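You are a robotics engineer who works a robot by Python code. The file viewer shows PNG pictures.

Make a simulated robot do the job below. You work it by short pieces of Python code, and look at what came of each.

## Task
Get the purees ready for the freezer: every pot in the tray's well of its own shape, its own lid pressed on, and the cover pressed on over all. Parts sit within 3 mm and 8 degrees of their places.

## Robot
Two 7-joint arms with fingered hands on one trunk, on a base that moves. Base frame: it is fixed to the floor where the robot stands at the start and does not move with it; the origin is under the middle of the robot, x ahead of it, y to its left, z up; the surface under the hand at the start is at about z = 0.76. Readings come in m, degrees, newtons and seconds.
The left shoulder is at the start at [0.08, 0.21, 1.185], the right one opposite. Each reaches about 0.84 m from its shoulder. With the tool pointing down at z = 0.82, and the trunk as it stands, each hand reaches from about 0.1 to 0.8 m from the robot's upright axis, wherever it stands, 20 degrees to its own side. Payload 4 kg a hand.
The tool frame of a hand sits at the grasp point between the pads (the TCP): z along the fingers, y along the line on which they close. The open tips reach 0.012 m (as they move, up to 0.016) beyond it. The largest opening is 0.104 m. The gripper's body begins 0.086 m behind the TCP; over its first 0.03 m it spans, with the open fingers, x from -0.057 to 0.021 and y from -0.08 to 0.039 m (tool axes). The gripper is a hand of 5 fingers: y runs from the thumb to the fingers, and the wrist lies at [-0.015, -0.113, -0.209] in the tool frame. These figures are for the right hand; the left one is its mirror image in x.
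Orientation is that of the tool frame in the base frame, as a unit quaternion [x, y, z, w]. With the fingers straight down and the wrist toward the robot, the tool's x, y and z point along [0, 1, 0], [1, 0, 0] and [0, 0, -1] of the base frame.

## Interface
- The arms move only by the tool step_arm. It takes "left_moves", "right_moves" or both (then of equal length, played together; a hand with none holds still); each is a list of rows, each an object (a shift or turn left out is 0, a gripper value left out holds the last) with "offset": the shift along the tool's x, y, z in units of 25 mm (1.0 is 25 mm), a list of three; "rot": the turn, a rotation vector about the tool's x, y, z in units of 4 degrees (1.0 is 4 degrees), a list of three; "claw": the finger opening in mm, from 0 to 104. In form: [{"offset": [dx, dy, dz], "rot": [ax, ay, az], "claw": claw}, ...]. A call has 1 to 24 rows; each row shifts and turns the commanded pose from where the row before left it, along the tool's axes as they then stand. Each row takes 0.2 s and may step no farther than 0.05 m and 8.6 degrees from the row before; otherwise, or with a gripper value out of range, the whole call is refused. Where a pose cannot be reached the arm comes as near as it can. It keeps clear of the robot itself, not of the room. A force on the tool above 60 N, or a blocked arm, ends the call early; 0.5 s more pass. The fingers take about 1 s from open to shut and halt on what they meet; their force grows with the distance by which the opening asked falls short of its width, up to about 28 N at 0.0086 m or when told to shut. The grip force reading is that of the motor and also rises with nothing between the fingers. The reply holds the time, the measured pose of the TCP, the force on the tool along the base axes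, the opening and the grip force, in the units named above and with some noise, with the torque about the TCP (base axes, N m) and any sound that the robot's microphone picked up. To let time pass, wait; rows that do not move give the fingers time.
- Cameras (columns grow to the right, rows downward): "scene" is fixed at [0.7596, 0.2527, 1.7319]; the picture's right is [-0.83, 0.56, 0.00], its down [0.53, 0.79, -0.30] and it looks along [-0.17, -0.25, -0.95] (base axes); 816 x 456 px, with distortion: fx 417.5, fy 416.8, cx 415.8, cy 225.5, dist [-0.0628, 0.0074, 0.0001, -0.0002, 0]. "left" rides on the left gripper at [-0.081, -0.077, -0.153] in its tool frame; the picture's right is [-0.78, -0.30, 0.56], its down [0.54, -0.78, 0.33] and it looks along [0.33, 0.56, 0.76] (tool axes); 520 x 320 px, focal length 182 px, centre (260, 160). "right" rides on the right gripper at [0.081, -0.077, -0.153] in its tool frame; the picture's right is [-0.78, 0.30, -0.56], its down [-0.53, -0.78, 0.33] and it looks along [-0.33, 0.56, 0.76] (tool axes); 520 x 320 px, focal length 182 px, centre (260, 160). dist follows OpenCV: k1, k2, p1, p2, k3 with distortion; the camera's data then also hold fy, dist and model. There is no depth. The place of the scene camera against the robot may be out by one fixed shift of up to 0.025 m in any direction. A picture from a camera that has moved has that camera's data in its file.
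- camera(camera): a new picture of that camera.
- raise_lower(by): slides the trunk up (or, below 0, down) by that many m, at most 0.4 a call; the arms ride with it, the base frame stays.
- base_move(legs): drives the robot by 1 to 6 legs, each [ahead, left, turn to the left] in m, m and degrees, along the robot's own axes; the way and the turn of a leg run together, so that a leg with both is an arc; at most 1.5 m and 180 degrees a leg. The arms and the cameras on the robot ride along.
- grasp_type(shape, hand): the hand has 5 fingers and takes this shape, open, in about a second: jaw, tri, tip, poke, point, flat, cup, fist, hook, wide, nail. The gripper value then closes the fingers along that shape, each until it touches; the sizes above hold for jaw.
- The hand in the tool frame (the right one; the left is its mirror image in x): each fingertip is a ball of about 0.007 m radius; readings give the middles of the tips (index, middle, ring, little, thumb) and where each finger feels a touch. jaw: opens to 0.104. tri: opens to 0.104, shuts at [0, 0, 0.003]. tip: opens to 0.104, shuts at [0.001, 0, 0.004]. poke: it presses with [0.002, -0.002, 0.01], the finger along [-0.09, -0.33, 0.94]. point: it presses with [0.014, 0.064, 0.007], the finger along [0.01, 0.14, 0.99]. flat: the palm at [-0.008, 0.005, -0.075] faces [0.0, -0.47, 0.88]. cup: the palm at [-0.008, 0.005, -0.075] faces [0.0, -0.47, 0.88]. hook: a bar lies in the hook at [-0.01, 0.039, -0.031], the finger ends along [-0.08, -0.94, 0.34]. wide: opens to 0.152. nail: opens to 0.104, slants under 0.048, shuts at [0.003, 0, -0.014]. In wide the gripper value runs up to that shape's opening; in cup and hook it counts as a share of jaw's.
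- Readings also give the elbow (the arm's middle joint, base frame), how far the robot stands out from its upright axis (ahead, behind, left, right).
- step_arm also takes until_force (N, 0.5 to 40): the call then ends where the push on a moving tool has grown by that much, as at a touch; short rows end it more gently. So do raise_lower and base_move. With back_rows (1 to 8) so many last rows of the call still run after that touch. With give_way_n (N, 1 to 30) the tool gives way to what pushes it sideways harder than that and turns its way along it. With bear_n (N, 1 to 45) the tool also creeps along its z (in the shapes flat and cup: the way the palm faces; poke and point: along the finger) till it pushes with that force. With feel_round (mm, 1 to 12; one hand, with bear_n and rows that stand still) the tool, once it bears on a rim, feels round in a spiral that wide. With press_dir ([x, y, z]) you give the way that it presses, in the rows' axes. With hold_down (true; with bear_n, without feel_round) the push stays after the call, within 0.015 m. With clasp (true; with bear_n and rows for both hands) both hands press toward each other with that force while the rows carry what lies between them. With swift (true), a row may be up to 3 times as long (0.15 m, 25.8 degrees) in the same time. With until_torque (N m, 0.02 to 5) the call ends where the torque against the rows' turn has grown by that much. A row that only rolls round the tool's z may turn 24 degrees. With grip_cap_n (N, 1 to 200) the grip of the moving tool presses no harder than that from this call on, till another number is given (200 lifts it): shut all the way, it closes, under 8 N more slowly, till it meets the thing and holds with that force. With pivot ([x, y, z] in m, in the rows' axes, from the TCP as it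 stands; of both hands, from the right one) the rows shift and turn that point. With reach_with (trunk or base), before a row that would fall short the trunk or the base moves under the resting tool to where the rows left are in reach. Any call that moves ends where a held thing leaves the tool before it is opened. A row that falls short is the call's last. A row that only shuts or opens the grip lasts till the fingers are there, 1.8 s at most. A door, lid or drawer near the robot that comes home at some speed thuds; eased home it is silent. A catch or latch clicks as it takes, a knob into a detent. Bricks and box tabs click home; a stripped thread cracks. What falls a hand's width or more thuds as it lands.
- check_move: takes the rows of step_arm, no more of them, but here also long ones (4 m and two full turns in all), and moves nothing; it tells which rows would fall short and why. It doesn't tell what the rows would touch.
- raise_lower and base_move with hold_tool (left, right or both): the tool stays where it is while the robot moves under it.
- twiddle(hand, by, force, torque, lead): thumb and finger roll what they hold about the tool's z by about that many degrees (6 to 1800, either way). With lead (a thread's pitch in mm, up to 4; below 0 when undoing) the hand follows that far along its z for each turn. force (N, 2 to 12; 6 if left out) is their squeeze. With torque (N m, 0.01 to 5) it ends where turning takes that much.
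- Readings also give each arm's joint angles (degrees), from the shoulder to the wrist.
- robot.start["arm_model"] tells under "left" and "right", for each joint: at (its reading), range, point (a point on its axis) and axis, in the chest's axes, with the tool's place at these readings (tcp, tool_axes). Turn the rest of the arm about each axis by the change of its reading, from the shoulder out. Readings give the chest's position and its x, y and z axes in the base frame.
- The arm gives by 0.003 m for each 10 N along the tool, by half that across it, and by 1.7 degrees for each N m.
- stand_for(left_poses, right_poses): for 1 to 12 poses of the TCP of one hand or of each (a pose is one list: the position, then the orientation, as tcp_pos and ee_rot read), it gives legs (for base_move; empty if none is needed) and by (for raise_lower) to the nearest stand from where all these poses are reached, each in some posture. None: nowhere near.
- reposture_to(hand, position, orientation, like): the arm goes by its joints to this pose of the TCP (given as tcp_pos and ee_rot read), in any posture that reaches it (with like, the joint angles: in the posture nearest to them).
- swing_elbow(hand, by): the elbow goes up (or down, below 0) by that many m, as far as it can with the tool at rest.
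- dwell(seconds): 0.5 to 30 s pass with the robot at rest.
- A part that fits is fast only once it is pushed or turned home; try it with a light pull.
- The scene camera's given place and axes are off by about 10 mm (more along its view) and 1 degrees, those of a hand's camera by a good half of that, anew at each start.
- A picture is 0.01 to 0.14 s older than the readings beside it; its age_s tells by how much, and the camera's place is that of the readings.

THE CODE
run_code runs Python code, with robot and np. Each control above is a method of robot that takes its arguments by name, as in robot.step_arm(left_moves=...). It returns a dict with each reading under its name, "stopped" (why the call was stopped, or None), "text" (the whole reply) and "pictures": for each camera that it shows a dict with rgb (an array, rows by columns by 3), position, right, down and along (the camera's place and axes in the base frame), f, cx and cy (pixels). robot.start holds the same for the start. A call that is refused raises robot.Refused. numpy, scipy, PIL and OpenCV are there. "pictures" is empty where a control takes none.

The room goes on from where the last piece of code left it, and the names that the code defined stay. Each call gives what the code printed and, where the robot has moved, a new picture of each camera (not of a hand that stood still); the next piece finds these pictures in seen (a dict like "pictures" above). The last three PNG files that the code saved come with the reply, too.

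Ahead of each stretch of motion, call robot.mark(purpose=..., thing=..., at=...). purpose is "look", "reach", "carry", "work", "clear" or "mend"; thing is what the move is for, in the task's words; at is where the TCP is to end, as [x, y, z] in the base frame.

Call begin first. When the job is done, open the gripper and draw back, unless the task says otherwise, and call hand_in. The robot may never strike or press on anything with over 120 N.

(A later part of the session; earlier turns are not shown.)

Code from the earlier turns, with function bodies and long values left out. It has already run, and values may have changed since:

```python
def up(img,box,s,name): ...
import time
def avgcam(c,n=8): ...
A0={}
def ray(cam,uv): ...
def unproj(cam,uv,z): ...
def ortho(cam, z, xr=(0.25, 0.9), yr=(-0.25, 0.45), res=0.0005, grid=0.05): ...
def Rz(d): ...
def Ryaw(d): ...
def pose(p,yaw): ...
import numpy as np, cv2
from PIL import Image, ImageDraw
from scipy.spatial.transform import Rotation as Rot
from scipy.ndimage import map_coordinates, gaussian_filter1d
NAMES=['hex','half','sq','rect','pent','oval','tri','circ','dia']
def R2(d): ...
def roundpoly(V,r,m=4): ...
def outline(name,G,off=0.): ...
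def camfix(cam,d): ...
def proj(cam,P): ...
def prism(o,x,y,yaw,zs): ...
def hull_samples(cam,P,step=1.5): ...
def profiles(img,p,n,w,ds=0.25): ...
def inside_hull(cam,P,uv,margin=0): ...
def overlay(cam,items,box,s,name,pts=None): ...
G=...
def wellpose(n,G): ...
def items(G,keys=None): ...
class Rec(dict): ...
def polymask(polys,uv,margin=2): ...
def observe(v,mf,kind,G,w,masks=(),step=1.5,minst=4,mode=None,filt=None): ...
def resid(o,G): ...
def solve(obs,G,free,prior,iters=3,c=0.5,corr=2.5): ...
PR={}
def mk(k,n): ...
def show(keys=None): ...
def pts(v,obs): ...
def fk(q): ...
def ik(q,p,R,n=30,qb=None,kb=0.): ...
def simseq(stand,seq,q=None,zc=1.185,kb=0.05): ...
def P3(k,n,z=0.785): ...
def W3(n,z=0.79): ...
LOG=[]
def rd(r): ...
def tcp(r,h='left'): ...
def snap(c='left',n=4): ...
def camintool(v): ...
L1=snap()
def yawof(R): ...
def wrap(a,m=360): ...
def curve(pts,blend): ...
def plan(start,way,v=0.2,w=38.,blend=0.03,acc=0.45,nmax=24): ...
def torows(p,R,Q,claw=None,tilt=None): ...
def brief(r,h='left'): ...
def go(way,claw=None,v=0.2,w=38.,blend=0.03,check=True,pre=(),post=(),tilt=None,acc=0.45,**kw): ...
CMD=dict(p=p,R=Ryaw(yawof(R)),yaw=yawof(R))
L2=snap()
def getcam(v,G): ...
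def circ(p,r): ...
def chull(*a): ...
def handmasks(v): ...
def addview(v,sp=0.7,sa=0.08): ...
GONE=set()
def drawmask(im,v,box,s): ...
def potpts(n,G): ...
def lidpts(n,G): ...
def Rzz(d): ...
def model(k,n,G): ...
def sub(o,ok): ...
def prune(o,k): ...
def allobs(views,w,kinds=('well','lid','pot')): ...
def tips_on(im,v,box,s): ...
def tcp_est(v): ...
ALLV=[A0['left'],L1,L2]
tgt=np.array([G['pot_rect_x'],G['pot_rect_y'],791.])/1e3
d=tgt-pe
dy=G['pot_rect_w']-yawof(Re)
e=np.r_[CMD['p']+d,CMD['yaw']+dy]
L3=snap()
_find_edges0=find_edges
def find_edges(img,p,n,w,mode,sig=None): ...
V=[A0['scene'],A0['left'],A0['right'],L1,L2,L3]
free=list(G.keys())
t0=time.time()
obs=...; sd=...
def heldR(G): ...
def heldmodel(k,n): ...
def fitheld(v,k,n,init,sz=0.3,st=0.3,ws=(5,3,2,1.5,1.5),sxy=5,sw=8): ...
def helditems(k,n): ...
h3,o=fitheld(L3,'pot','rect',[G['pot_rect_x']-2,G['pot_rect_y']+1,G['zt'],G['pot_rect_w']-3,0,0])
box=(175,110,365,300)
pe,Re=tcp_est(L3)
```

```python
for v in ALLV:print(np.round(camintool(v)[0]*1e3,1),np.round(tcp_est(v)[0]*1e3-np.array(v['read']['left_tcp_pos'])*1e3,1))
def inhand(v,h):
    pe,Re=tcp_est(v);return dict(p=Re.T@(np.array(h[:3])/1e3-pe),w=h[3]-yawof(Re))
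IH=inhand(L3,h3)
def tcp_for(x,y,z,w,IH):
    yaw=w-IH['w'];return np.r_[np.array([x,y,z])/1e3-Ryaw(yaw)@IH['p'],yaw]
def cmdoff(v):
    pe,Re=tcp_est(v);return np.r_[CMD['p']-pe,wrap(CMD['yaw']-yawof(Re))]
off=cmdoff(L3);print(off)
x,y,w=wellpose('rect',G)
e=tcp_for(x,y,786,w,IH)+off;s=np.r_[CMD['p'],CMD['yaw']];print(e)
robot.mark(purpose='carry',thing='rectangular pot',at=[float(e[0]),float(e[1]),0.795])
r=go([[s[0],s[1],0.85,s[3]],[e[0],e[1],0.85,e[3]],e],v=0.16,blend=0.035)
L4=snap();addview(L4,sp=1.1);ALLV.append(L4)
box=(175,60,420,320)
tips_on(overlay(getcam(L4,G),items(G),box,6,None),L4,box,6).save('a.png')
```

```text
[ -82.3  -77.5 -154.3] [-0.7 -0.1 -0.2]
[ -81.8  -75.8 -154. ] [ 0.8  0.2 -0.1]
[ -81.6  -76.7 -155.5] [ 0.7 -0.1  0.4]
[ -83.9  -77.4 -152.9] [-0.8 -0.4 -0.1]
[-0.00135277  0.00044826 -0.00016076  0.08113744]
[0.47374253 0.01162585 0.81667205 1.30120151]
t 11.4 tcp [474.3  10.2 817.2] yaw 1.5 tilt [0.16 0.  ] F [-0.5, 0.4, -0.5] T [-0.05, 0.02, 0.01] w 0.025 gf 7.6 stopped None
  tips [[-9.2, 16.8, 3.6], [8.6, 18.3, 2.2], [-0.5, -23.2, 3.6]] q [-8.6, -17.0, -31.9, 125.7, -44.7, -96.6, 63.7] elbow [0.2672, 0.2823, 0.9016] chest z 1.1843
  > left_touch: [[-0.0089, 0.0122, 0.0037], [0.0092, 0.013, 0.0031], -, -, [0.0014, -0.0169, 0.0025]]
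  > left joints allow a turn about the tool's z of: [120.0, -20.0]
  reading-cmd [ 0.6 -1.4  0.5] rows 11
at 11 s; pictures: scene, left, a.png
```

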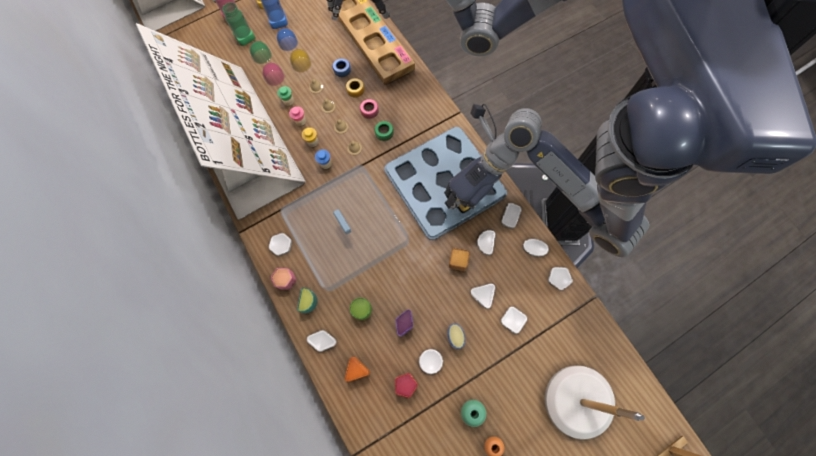

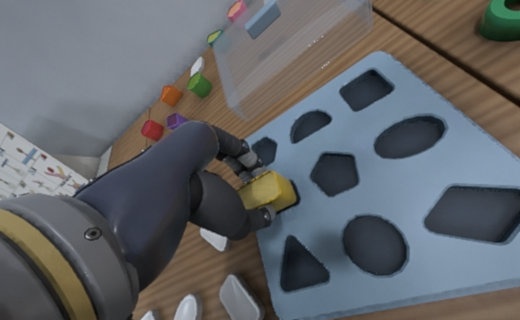

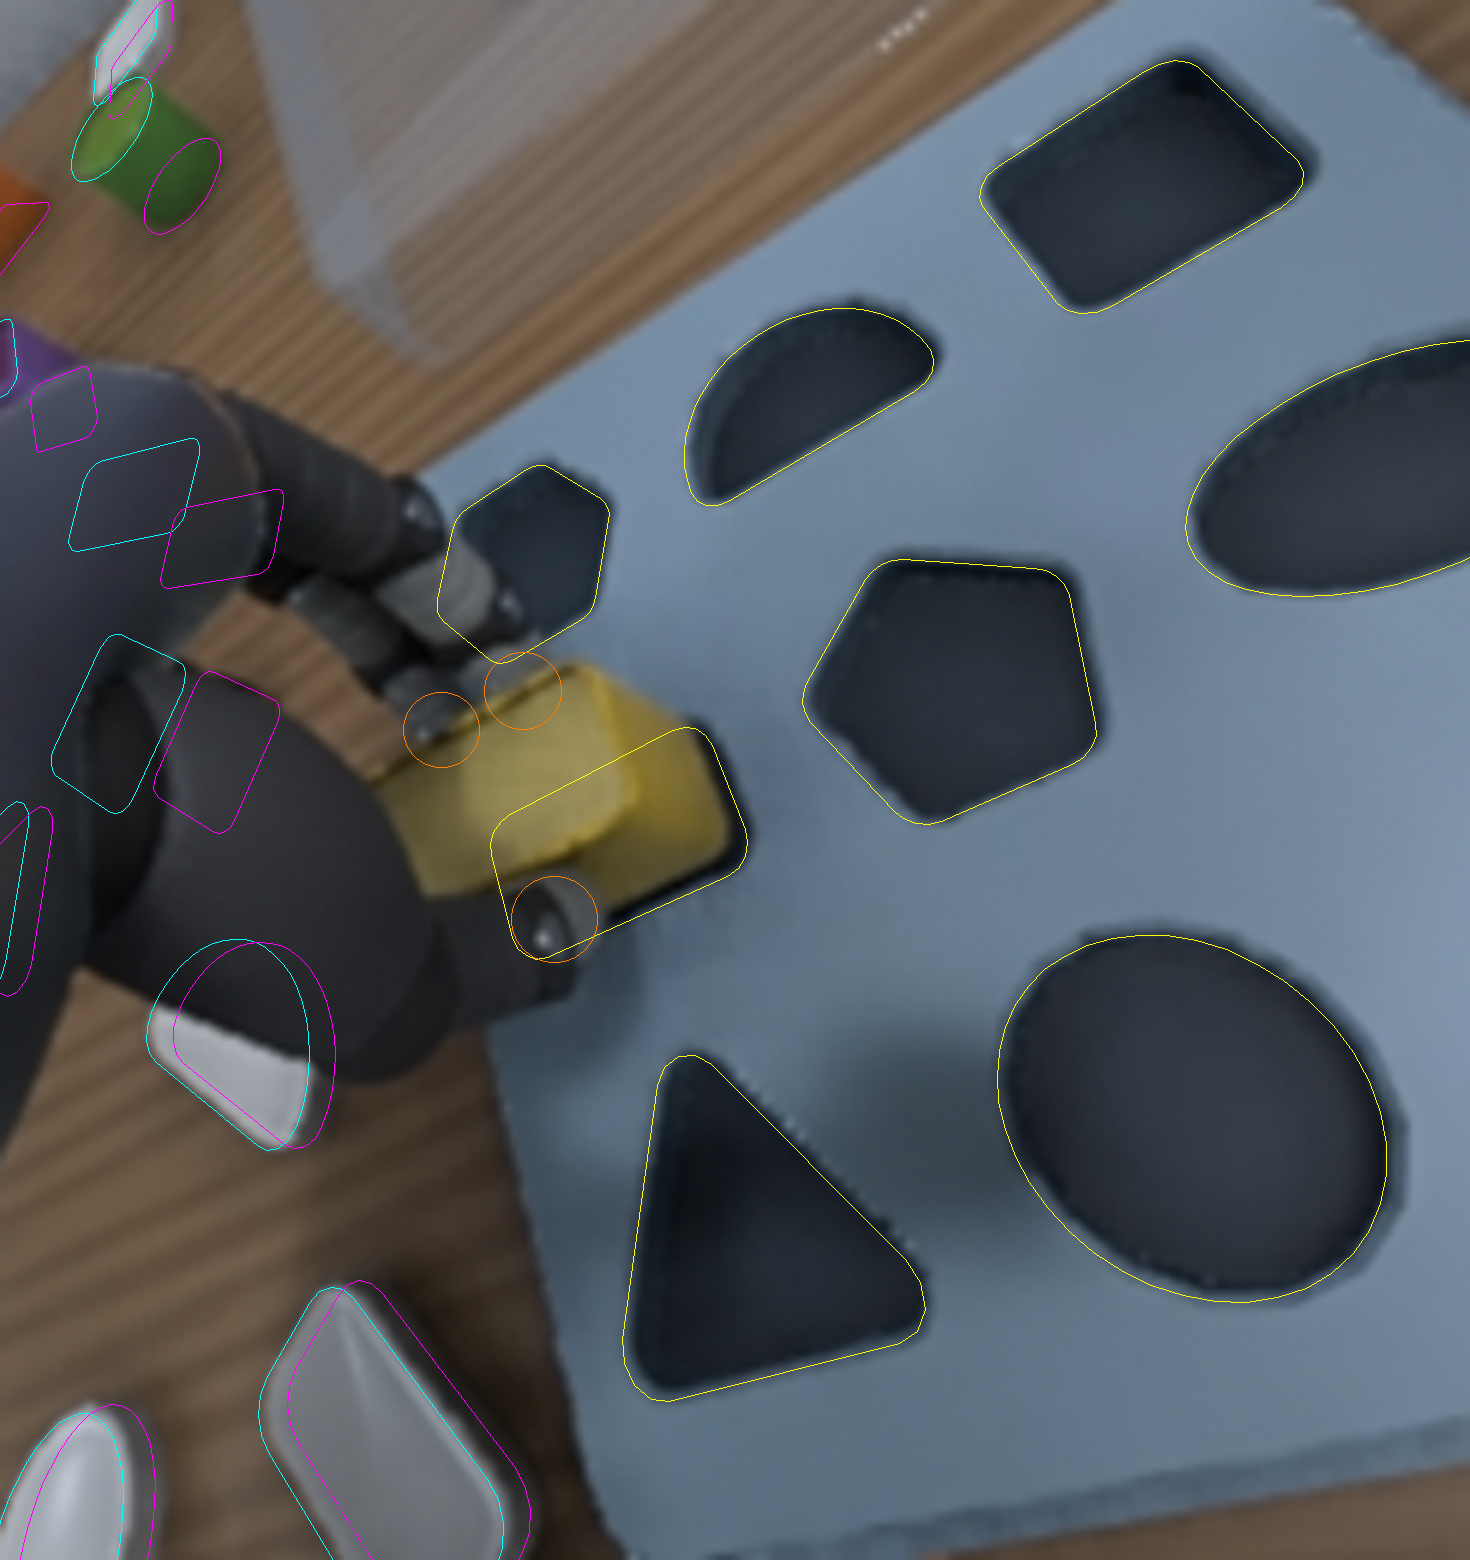

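```python
def repri(sp=0.8,wt=0.6):
    LV=[u for u in ALLV if u['name']=='left']
    a=np.mean([camintool(u)[0] for u in LV],0)
    for v in LV:
        ai,Bi=camintool(v);d=Bi.T@(a-ai)*1e3*wt
        for i in range(3):PR[f"v{v['id']}_{i}"]=(d[i],sp)
COV=dict(x=742.,y=-84.,w=-1.5)
def covermask(v):
    cam=getcam(v,G);P=prism(roundpoly([[104,104],[-104,104],[-104,-104],[104,-104]],14),COV['x'],COV['y'],COV['w'],[G['zt'],G['zt']+43])
    d=(P-cam['position'])@cam['along'];P=P[d>0.02]
    return [chull(proj(cam,P))] if len(P)>3 else []
def predheld(v,IH):
    pe,Re=tcp_est(v);return np.r_[(pe+Re@IH['p'])*1e3,yawof(Re)+IH['w'],0,0]
def setheld(h):
    for c,x in zip('xyzwab',h):G['h_'+c]=float(x)
def heldmask(v,k,n,h,grow=3):
    setheld(h);uv=proj(getcam(v,G),heldmodel(k,n)(G));return chull(*[uv+d for d in circ((0,0),grow)])
GONE.add(('pot','rect'));L4['gone'].add(('pot','rect'))
L4['mask']+=covermask(L4)+[heldmask(L4,'pot','rect',predheld(L4,IH))]
V.append(L4);repri()
def fullBA(ws=((3,1),(2,.6),(1.5,.5))):
    global sd,obs
    free=[k for k in G if not k.startswith('h_')]
    for w,c in ws:
        obs=allobs(V,w);sd=solve(obs,G,free,PR,iters=2,c=c)
fullBA();show([k for k in G if not k.startswith(('well','lid','h_','pot'))])
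h3,o=fitheld(L3,'pot','rect',h3[:2].tolist()+[G['zt'],h3[3],0,0],ws=(2,1.5,1.5));IH=inhand(L3,h3);print(IH)
hp_=predheld(L4,IH);print('pred',hp_)
h4,o=fitheld(L4,'pot','rect',hp_,sz=0.4,st=1.0,ws=(3,2,1.5,1.5));print(inhand(L4,h4),'well',wellpose('rect',G))
box=(215,130,345,260)
tips_on(overlay(getcam(L4,G),items(G,[('well',n) for n in NAMES])+helditems('pot','rect'),box,10,None,np.vstack([o['q'],pts(L4,obs)])),L4,box,10).save('a.png')
overlay(getcam(L4,G),items(G),(130,0,520,320),4,'b.png',pts(L4,obs));
```

```text
r=6.3±0.2, hex_a=22.5±0.2, half_a=16.8±0.2, half_b=27.6±0.2, sq_a=21.1±0.2, rect_a=15.3±0.2, rect_b=27.3±0.2, pent_a=22.1±0.2, oval_a=17.6±0.2, oval_b=27.7±0.2, tri_a=18.0±0.2, circ_a=23.3±0.2, dia_a=20.5±0.2, dia_b=30.8±0.2, zt=759.0±2.3, hp=35.3±0.5, hl=8.7±0.6, ht=15.5±0.6, dw=0.33±0.17, dl=2.65±0.29, pitch=72.2±0.2, tx=471.9±1.4, ty=-59.3±1.4, tyaw=-2.15±0.22, scene0=5.5±4.2, scene1=12.3±4.4, scene2=-8.3±3.9, scene3=0.29±0.23, scene4=-0.85±0.21, scene5=-0.47±0.21, bias_scene_pot=-0.01±0.12, bias_scene_lid=0.01±0.14, bias_scene_well=0.12±0.05, left0=-2.21±1.89, left1=2.25±1.59, left2=0.24±2.04, left3=-0.21±0.13, left4=0.42±0.10, left5=-0.27±0.17, bias_left_pot=-0.05±0.09, bias_left_lid=0.11±0.16, bias_left_well=0.09±0.06, right0=5.4±1.9, right1=0.89±1.70, right2=0.83±2.14, right3=-0.95±0.14, right4=-0.09±0.17, right5=0.28±0.19, bias_right_pot=0.00±0.12, bias_right_lid=0.01±0.21, bias_right_well=0.20±0.07, pp=-0.50±0.01, v0_0=0.31±0.63, v0_1=-0.45±0.59, v0_2=0.38±0.56, v0_3=0.05±0.05, v0_4=-0.00±0.06, v0_5=0.01±0.05, v1_0=0.26±0.60, v1_1=0.01±0.65, v1_2=-0.56±0.61, v1_3=0.02±0.06, v1_4=0.04±0.06, v1_5=0.01±0.06, v2_0=1.25±0.46, v2_1=-0.09±0.50, v2_2=0.94±0.45, v2_3=-0.01±0.06, v2_4=-0.03±0.06, v2_5=0.00±0.05, tp=0.71±0.19, v3_0=-1.05±0.47, v3_1=0.32±0.51,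 v3_2=-0.50±0.49, v3_3=0.01±0.06, v3_4=-0.05±0.06, v3_5=-0.01±0.05, v4_0=-0.81±0.62, v4_1=0.28±0.62, v4_2=-0.25±0.52, v4_3=-0.07±0.05, v4_4=0.05±0.06, v4_5=-0.02±0.05
held [ 6.306e+02  1.144e+02  7.591e+02 -3.040e+01 -0.000e+00  1.000e-01] sd [0.31 0.22 0.3  1.03 0.29 0.29] n 97 medres 0.20
{'p': array([ 0.00223422, -0.00035261,  0.03092924]), 'w': np.float64(-3.2500138422500626)}
pred [473.99088201  12.50866667 786.86416292  -1.86027161   0.
   0.        ]
held [ 4.734e+02  1.230e+01  7.870e+02 -1.800e+00 -6.000e-01  9.000e-01] sd [0.34 0.34 0.39 1.11 0.84 0.8 ] n 96 medres 0.24
{'p': array([ 0.0019911 , -0.00098936,  0.03081127]), 'w': np.float64(-3.156609585408179)} well (np.float64(474.4999886709563), np.float64(12.883932376501825), np.float64(-2.1512620664785533))
at 11 s; pictures: a.png, b.png
```

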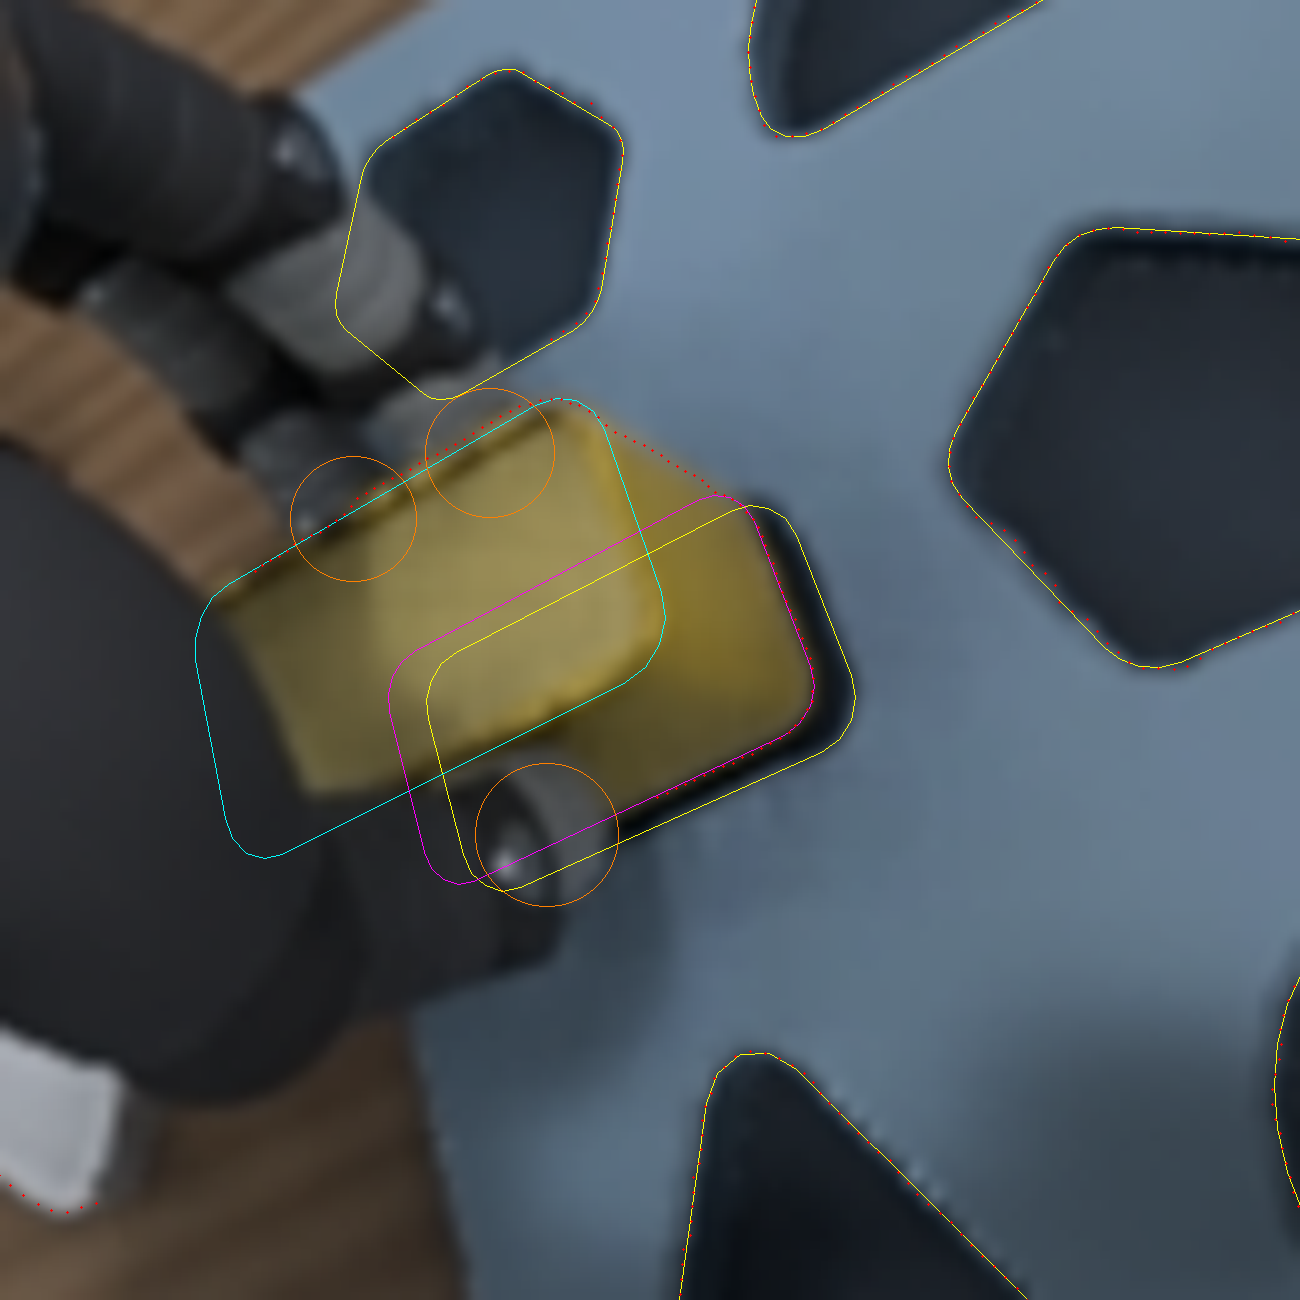

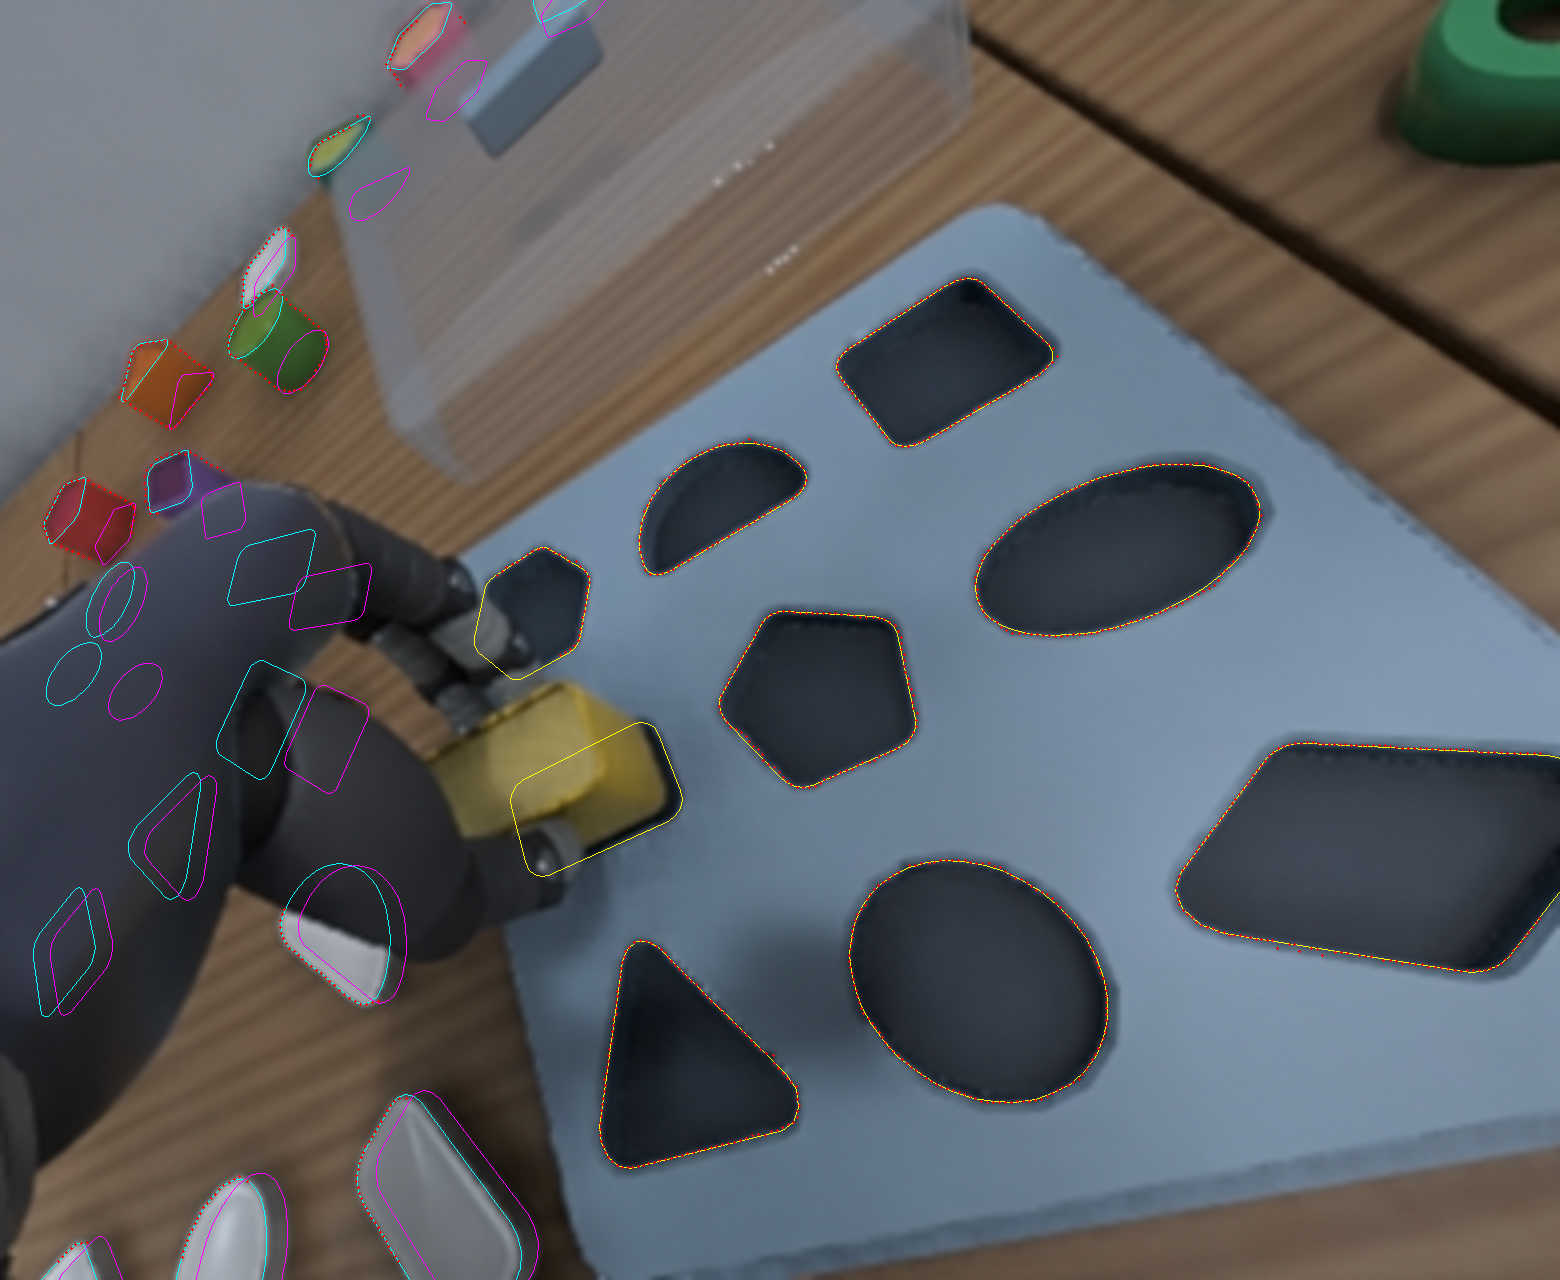

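```python
x,y,w=wellpose('rect',G);h=(h4+hp_)/2
s=np.r_[CMD['p'],CMD['yaw']];d=np.array([x-h[0],y-h[1],0,0])/1e3;d[3]=w-h[3];print(d)
r=go([s+d+[0,0,-0.007,0],s+d+[0,0,-0.029,0]],v=0.025,blend=0.003,acc=0.2,until_force=4)
L5=snap();addview(L5);ALLV.append(L5)
box=(215,130,345,260)
setheld(predheld(L5,IH));print(predheld(L5,IH))
tips_on(overlay(getcam(L5,G),items(G,[('well',n) for n in NAMES])+helditems('pot','rect'),box,10,None),L5,box,10).save('a.png')
```

```text
[ 0.00082426  0.00050455  0.         -0.33769258]
t 13.3 tcp [476.6  10.7 795.3] yaw 1.3 tilt [0.16 0.  ] F [-0.2, 0.7, 1.2] T [-0.04, 0.03, 0.0] w 0.0251 gf 7.9 stopped stopped in row 7 (left hand): the force on the tool changed by as much as was asked; the commanded pose now lies on the row's line, as far along as the tool got
  tips [[-9.2, 16.8, 3.6], [8.6, 18.3, 2.2], [1.1, -22.6, 3.4]] q [-8.4, -19.7, -29.9, 122.5, -44.6, -90.8, 65.7] elbow [0.2562, 0.2893, 0.908] chest z 1.1834
  > left_touch: [[-0.009, 0.0121, 0.0038], [0.0087, 0.0127, 0.003], -, -, [-0.0003, -0.017, 0.0028]]
  > left joints allow a turn about the tool's z of: [130.0, -30.0]
  > stopped in row 7 (left hand): the force on the tool changed by as much as was asked; the commanded pose now lies on the row's line, as far along as the tool got
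  reading-cmd [ 2.  -1.4  7.6] rows 7
[475.13462635  14.7345595  764.10171737  -1.93465179   0.
   0.        ]
at 13 s; pictures: scene, left, a.png
```

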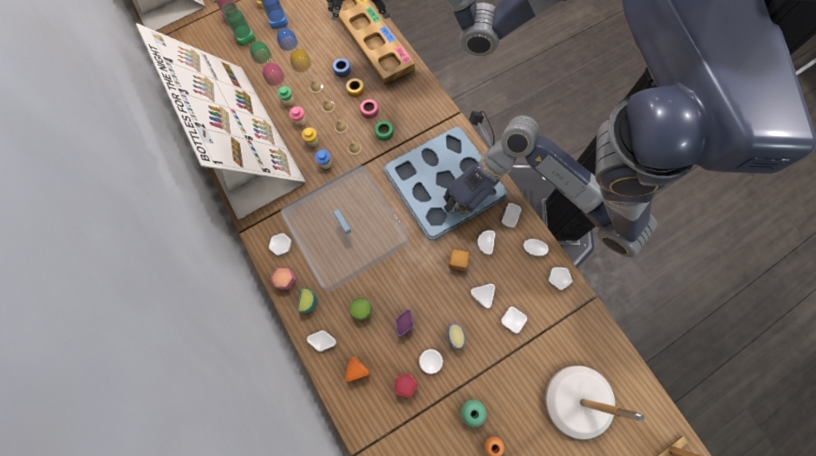

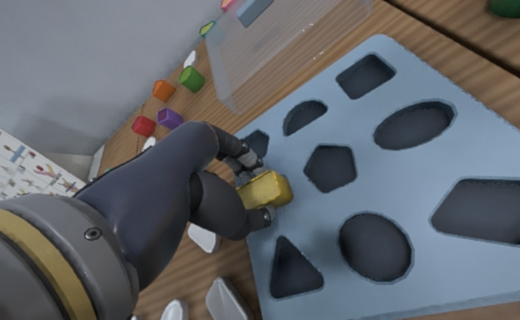

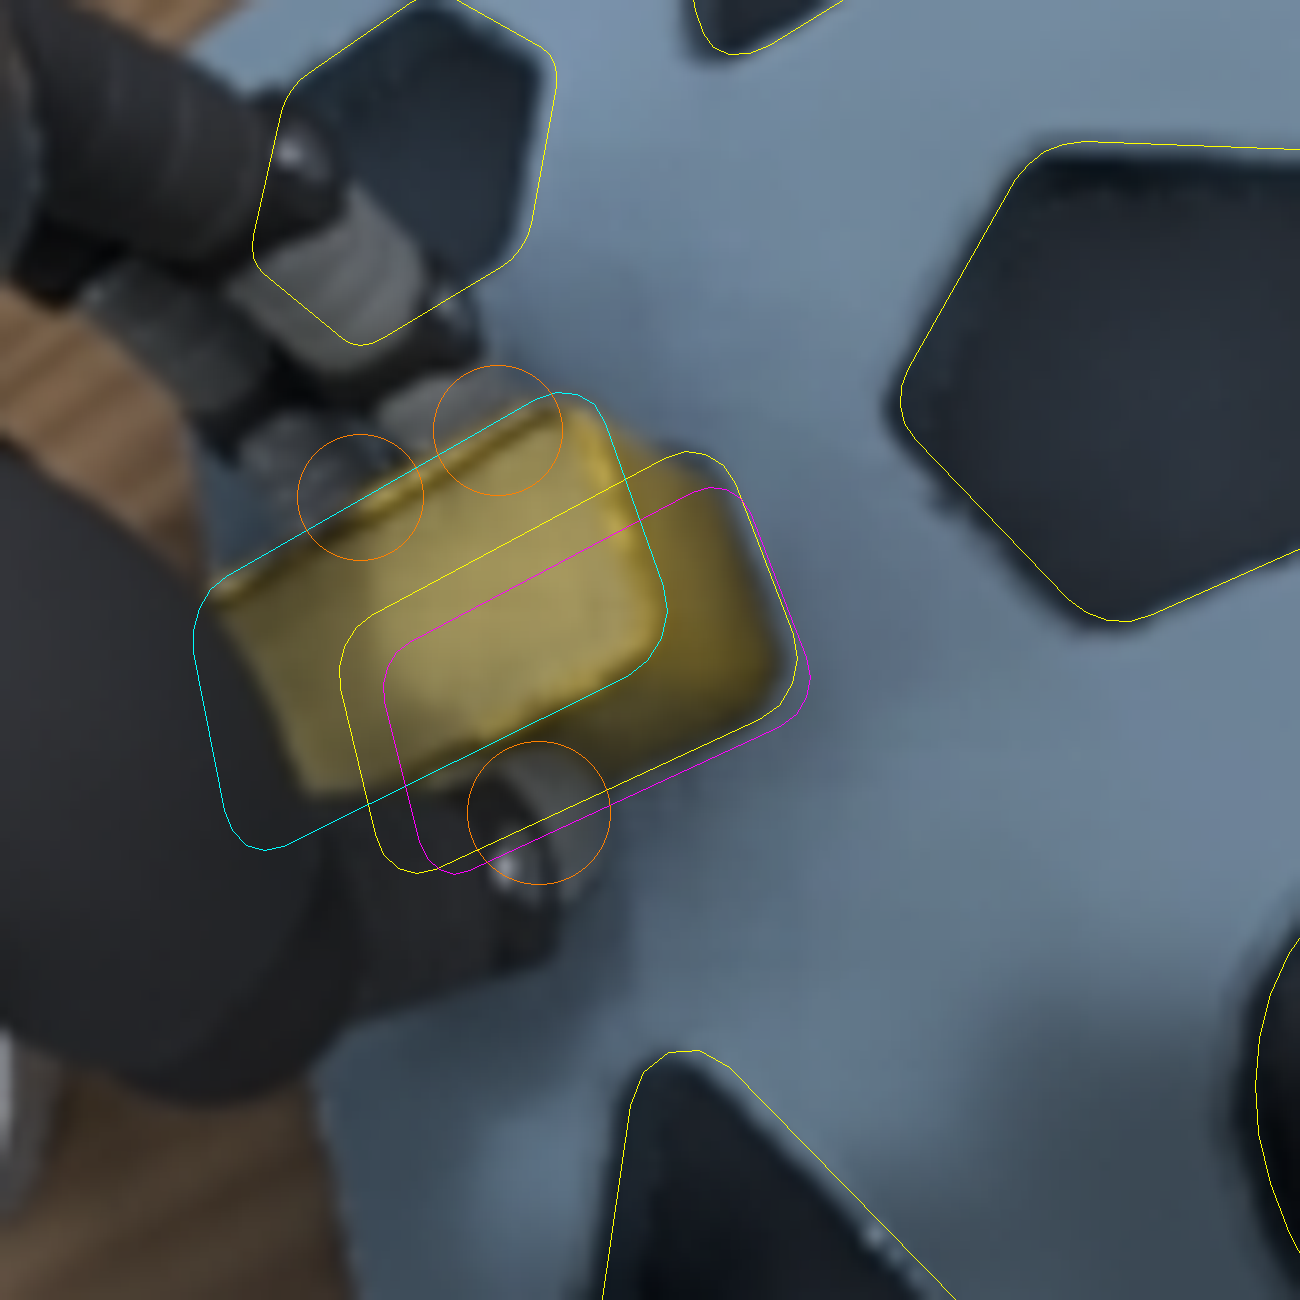

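```python
src4=r'''
G.setdefault('zf',5.);PR['zf']=(5,0.7)
STATE={('pot',n) for n in NAMES}|{('lid',n) for n in NAMES}|{('well',n) for n in NAMES}
def model(k,n,G):
    if k=='well': return prism(outline(n,G,G['dw']),*wellpose(n,G),[G['zt']+G['ht']])
    x,y,w=[G[f'{k}_{n}_{c}'] for c in 'xyw']
    if k=='pin':
        return prism(outline(n,G,0),x,y,w,[G['zt']+G['zf']+G['hp'],G['zt']+G['ht']+1])
    z=G['zt']+(G['zl'] if k=='lin' else 0)
    return (potpts if k=='pot' else lidpts)(n,G)@Rzz(w).T+np.array([x,y,z])*1e-3
KIND={'well':'well','pot':'pot','pin':'pot','lid':'lid','lin':'lid'}
def viewobs(v,w,only=None):
    cam=getcam(v,G);H={};obs=[]
    for key in v['state']:
        P=model(*key,G)
        if np.min((P-cam['position'])@cam['along'])<0.03:continue
        uv=proj(cam,P);H[key]=(chull(uv),np.linalg.norm((P.mean(0)-cam['position'])[:2]),uv.min(0),uv.max(0))
    for key,(h,d,lo,hi) in H.items():
        k,n=key
        if only is not None and key not in only:continue
        if k=='pot' and v['name']=='scene' and n in('oval','sq','half'):continue
        if k=='pin' and ('lin',n) in v['state']:continue
        occ=[h2 for k2,(h2,d2,l2,u2) in H.items() if k2!=key and k2[0]!='well' and k2[1:]+(k,)!=(n,'lin') and (k=='well' or d2<d) and (l2<hi+3).all() and (u2>lo-3).all()]
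        o=observe(v,mk(k,n),KIND[k],G,w,masks=occ)
        if o is not None and k=='pin':
            m=len(model(k,n,G))//2;o=sub(o,(o['i']<m)|(o['j']<m))
        o=prune(o,KIND[k])
        if o:
            o['key']=key;obs.append(o)
            if KIND[k]=='pot' and v['name']=='scene':o['sig']*=1.5
    return obs
def allobs(views,w): return [o for v in views for o in viewobs(v,w)]
def vitems(v,keys=None):
    it=[]
    for k,n in (keys or v['state']):
        P=model(k,n,G)
        if k=='well':it.append((P,(255,255,0)))
        else: it+= [(P[:len(P)//2],(0,255,255)),(P[len(P)//2:],(255,0,255))]
    return it
def look(held=None,fit=(),ws=(4,2.5,1.5),keep=True):
    v=snap();addview(v);v['state']=set(STATE);ALLV.append(v);repri()
    for i in range(3):G[f"v{v['id']}_{i}"]=PR[f"v{v['id']}_{i}"][0]
    if COV.get('on',True):v['mask']+=covermask(v)
    if held:v['mask'].append(heldmask(v,held[0],held[1],predheld(v,held[2]),4))
    free=[f"v{v['id']}_{i}" for i in range(6)];pr=dict(PR);old={}
    for k,n in fit:
        for c,s in zip('xyw',(1.5,1.5,3.)):
            kk=f'{k}_{n}_{c}';free.append(kk);old[kk]=G[kk]
            if kk not in('pot_circ_w','lid_circ_w','pin_circ_w','lin_circ_w'):pr[kk]=(G[kk],s)
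    for w in ws:
        ob=viewobs(v,w);s=solve(ob,G,free,pr,iters=2,c=max(.5,w/3))
    v['obs']=ob
    print('view',v['id'],np.round([G[k] for k in free[:6]],2),'sd',np.round([s[k] for k in free[:3]],2),'tcp_est',np.round(tcp_est(v)[0]*1e3,1))
    print('  res',{f"{o['key'][0]}_{o['key'][1]}":(len(o['q']),round(float(np.median(np.abs(resid(o,G)))),2)) for o in ob})
    if old:print('  fit',{k:(round(float(G[k]),1),round(float(G[k]-x),1),round(s[k],1)) for k,x in old.items()})
    if keep:V.append(v)
    return v
def pic(v,name,box=(200,120,360,280),s=7,held=None,o=None):
    p=[x['q'] for x in v.get('obs',[])]+([o['q']] if o else [])
    it=vitems(v)+(helditems(*held) if held else [])
    overlay(getcam(v,G),it,box,s,name,np.vstack(p) if p else None)
def cur(): return np.r_[CMD['p'],CMD['yaw']]
def resync_z(dz0):
    CMD['p'][2]=tcp(LOG[-1])[0][2]-dz0
def setpin(n,x=None):
    x=x or wellpose(n,G)
    for c,val in zip('xyw',x):G[f'pin_{n}_{c}']=float(val);PR[f'pin_{n}_{c}']=(float(val),0.8 if c!='w' else 1.5)
    STATE.discard(('pot',n));STATE.discard(('well',n));STATE.add(('pin',n))
'''
open('lib4.py','w').write(src4);exec(src4)
for v in V:v['state']=STATE-set(v.get('gone',()))
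L4['state'].discard(('well','rect'))
ALLV.remove(L5);ALLV.append(L5)
resync_z(0.0005);setpin('rect')
s=cur();e=np.r_[G['pot_sq_x']/1e3,G['pot_sq_y']/1e3,0.83,G['pot_sq_w']-90]+[-0.001,0.001,0,0]
robot.mark(purpose='clear',thing='rectangular pot',at=[float(s[0]),float(s[1]),0.84])
r=rd(robot.step_arm(left_moves=[{'claw':44}]));brief(r)
robot.mark(purpose='reach',thing='square pot',at=[float(e[0]),float(e[1]),0.791])
r=go([[s[0],s[1],0.845,s[3]],[e[0],e[1],0.845,e[3]],e],claw=lambda Q:[None]*3+[60]*(len(Q)-3),blend=0.025)
v=look(fit=[('pot','sq'),('pin','rect')]);pic(v,'a.png',(160,0,520,320),4)
```

```text
t 14.8 tcp [474.8  10.5 795.4] yaw 1.3 tilt [0.16 0.  ] F [0.2, -1.0, -0.9] T [-0.01, 0.01, -0.01] w 0.0441 gf 0.1 stopped None
  tips [[-8.7, 28.8, 3.5], [8.9, 28.4, 3.9], [0.5, -30.2, 2.4]] q [-8.5, -19.7, -29.9, 122.5, -44.6, -90.8, 65.8] elbow [0.2562, 0.2893, 0.908] chest z 1.1834
  > left_mean force: [-0.2, -0.02, 0.49]
  > left joints allow a turn about the tool's z of: [130.0, -30.0]
t 17.3 tcp [563.5 131.  829.7] yaw -46.2 tilt [-0.21 -0.09] F [0.4, 0.0, 0.1] T [0.0, -0.01, 0.03] w 0.0581 gf 0.0 stopped None
  tips [[-8.3, 37.3, 3.8], [9.6, 35.5, 4.4], [0.6, -38.8, 3.0]] q [-1.7, -22.5, 35.2, 130.2, 35.6, -80.8, -35.1] elbow [0.2255, 0.2698, 0.9131] chest z 1.1834
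  > left joints allow a turn about the tool's z of: [40.0, -100.0]
  reading-cmd [ 1.6  1.2 -0.3] rows 10
view 6 [-0.09  0.93 -1.62  0.01 -0.05  0.02] sd [0.19 0.19 0.13] tcp_est [562.7 131.4 829.6]
  res {'well_hex': (74, 0.15), 'well_pent': (84, 0.22), 'well_circ': (79, 0.19), 'well_sq': (52, 0.15), 'lid_circ': (5, 0.1), 'well_half': (68, 0.12), 'lid_half': (119, 0.19), 'pot_oval': (66, 0.19), 'pot_sq': (72, 0.14), 'pot_hex': (23, 0.26), 'well_tri': (109, 0.1), 'lid_tri': (69, 0.17), 'lid_rect': (86, 0.15), 'pot_half': (20, 0.14), 'pin_rect': (70, 0.14), 'well_oval': (34, 0.18), 'well_dia': (7, 0.15)}
  fit {'pot_sq_x': (562.5, -0.4, 0.3), 'pot_sq_y': (129.4, 0.5, 0.3), 'pot_sq_w': (44.4, 0.8, 1.2), 'pin_rect_x': (474.7, 0.2, 0.2), 'pin_rect_y': (12.0, -0.9, 0.3), 'pin_rect_w': (-0.8, 1.4, 0.6)}
at 17 s; pictures: scene, left, a.png
```

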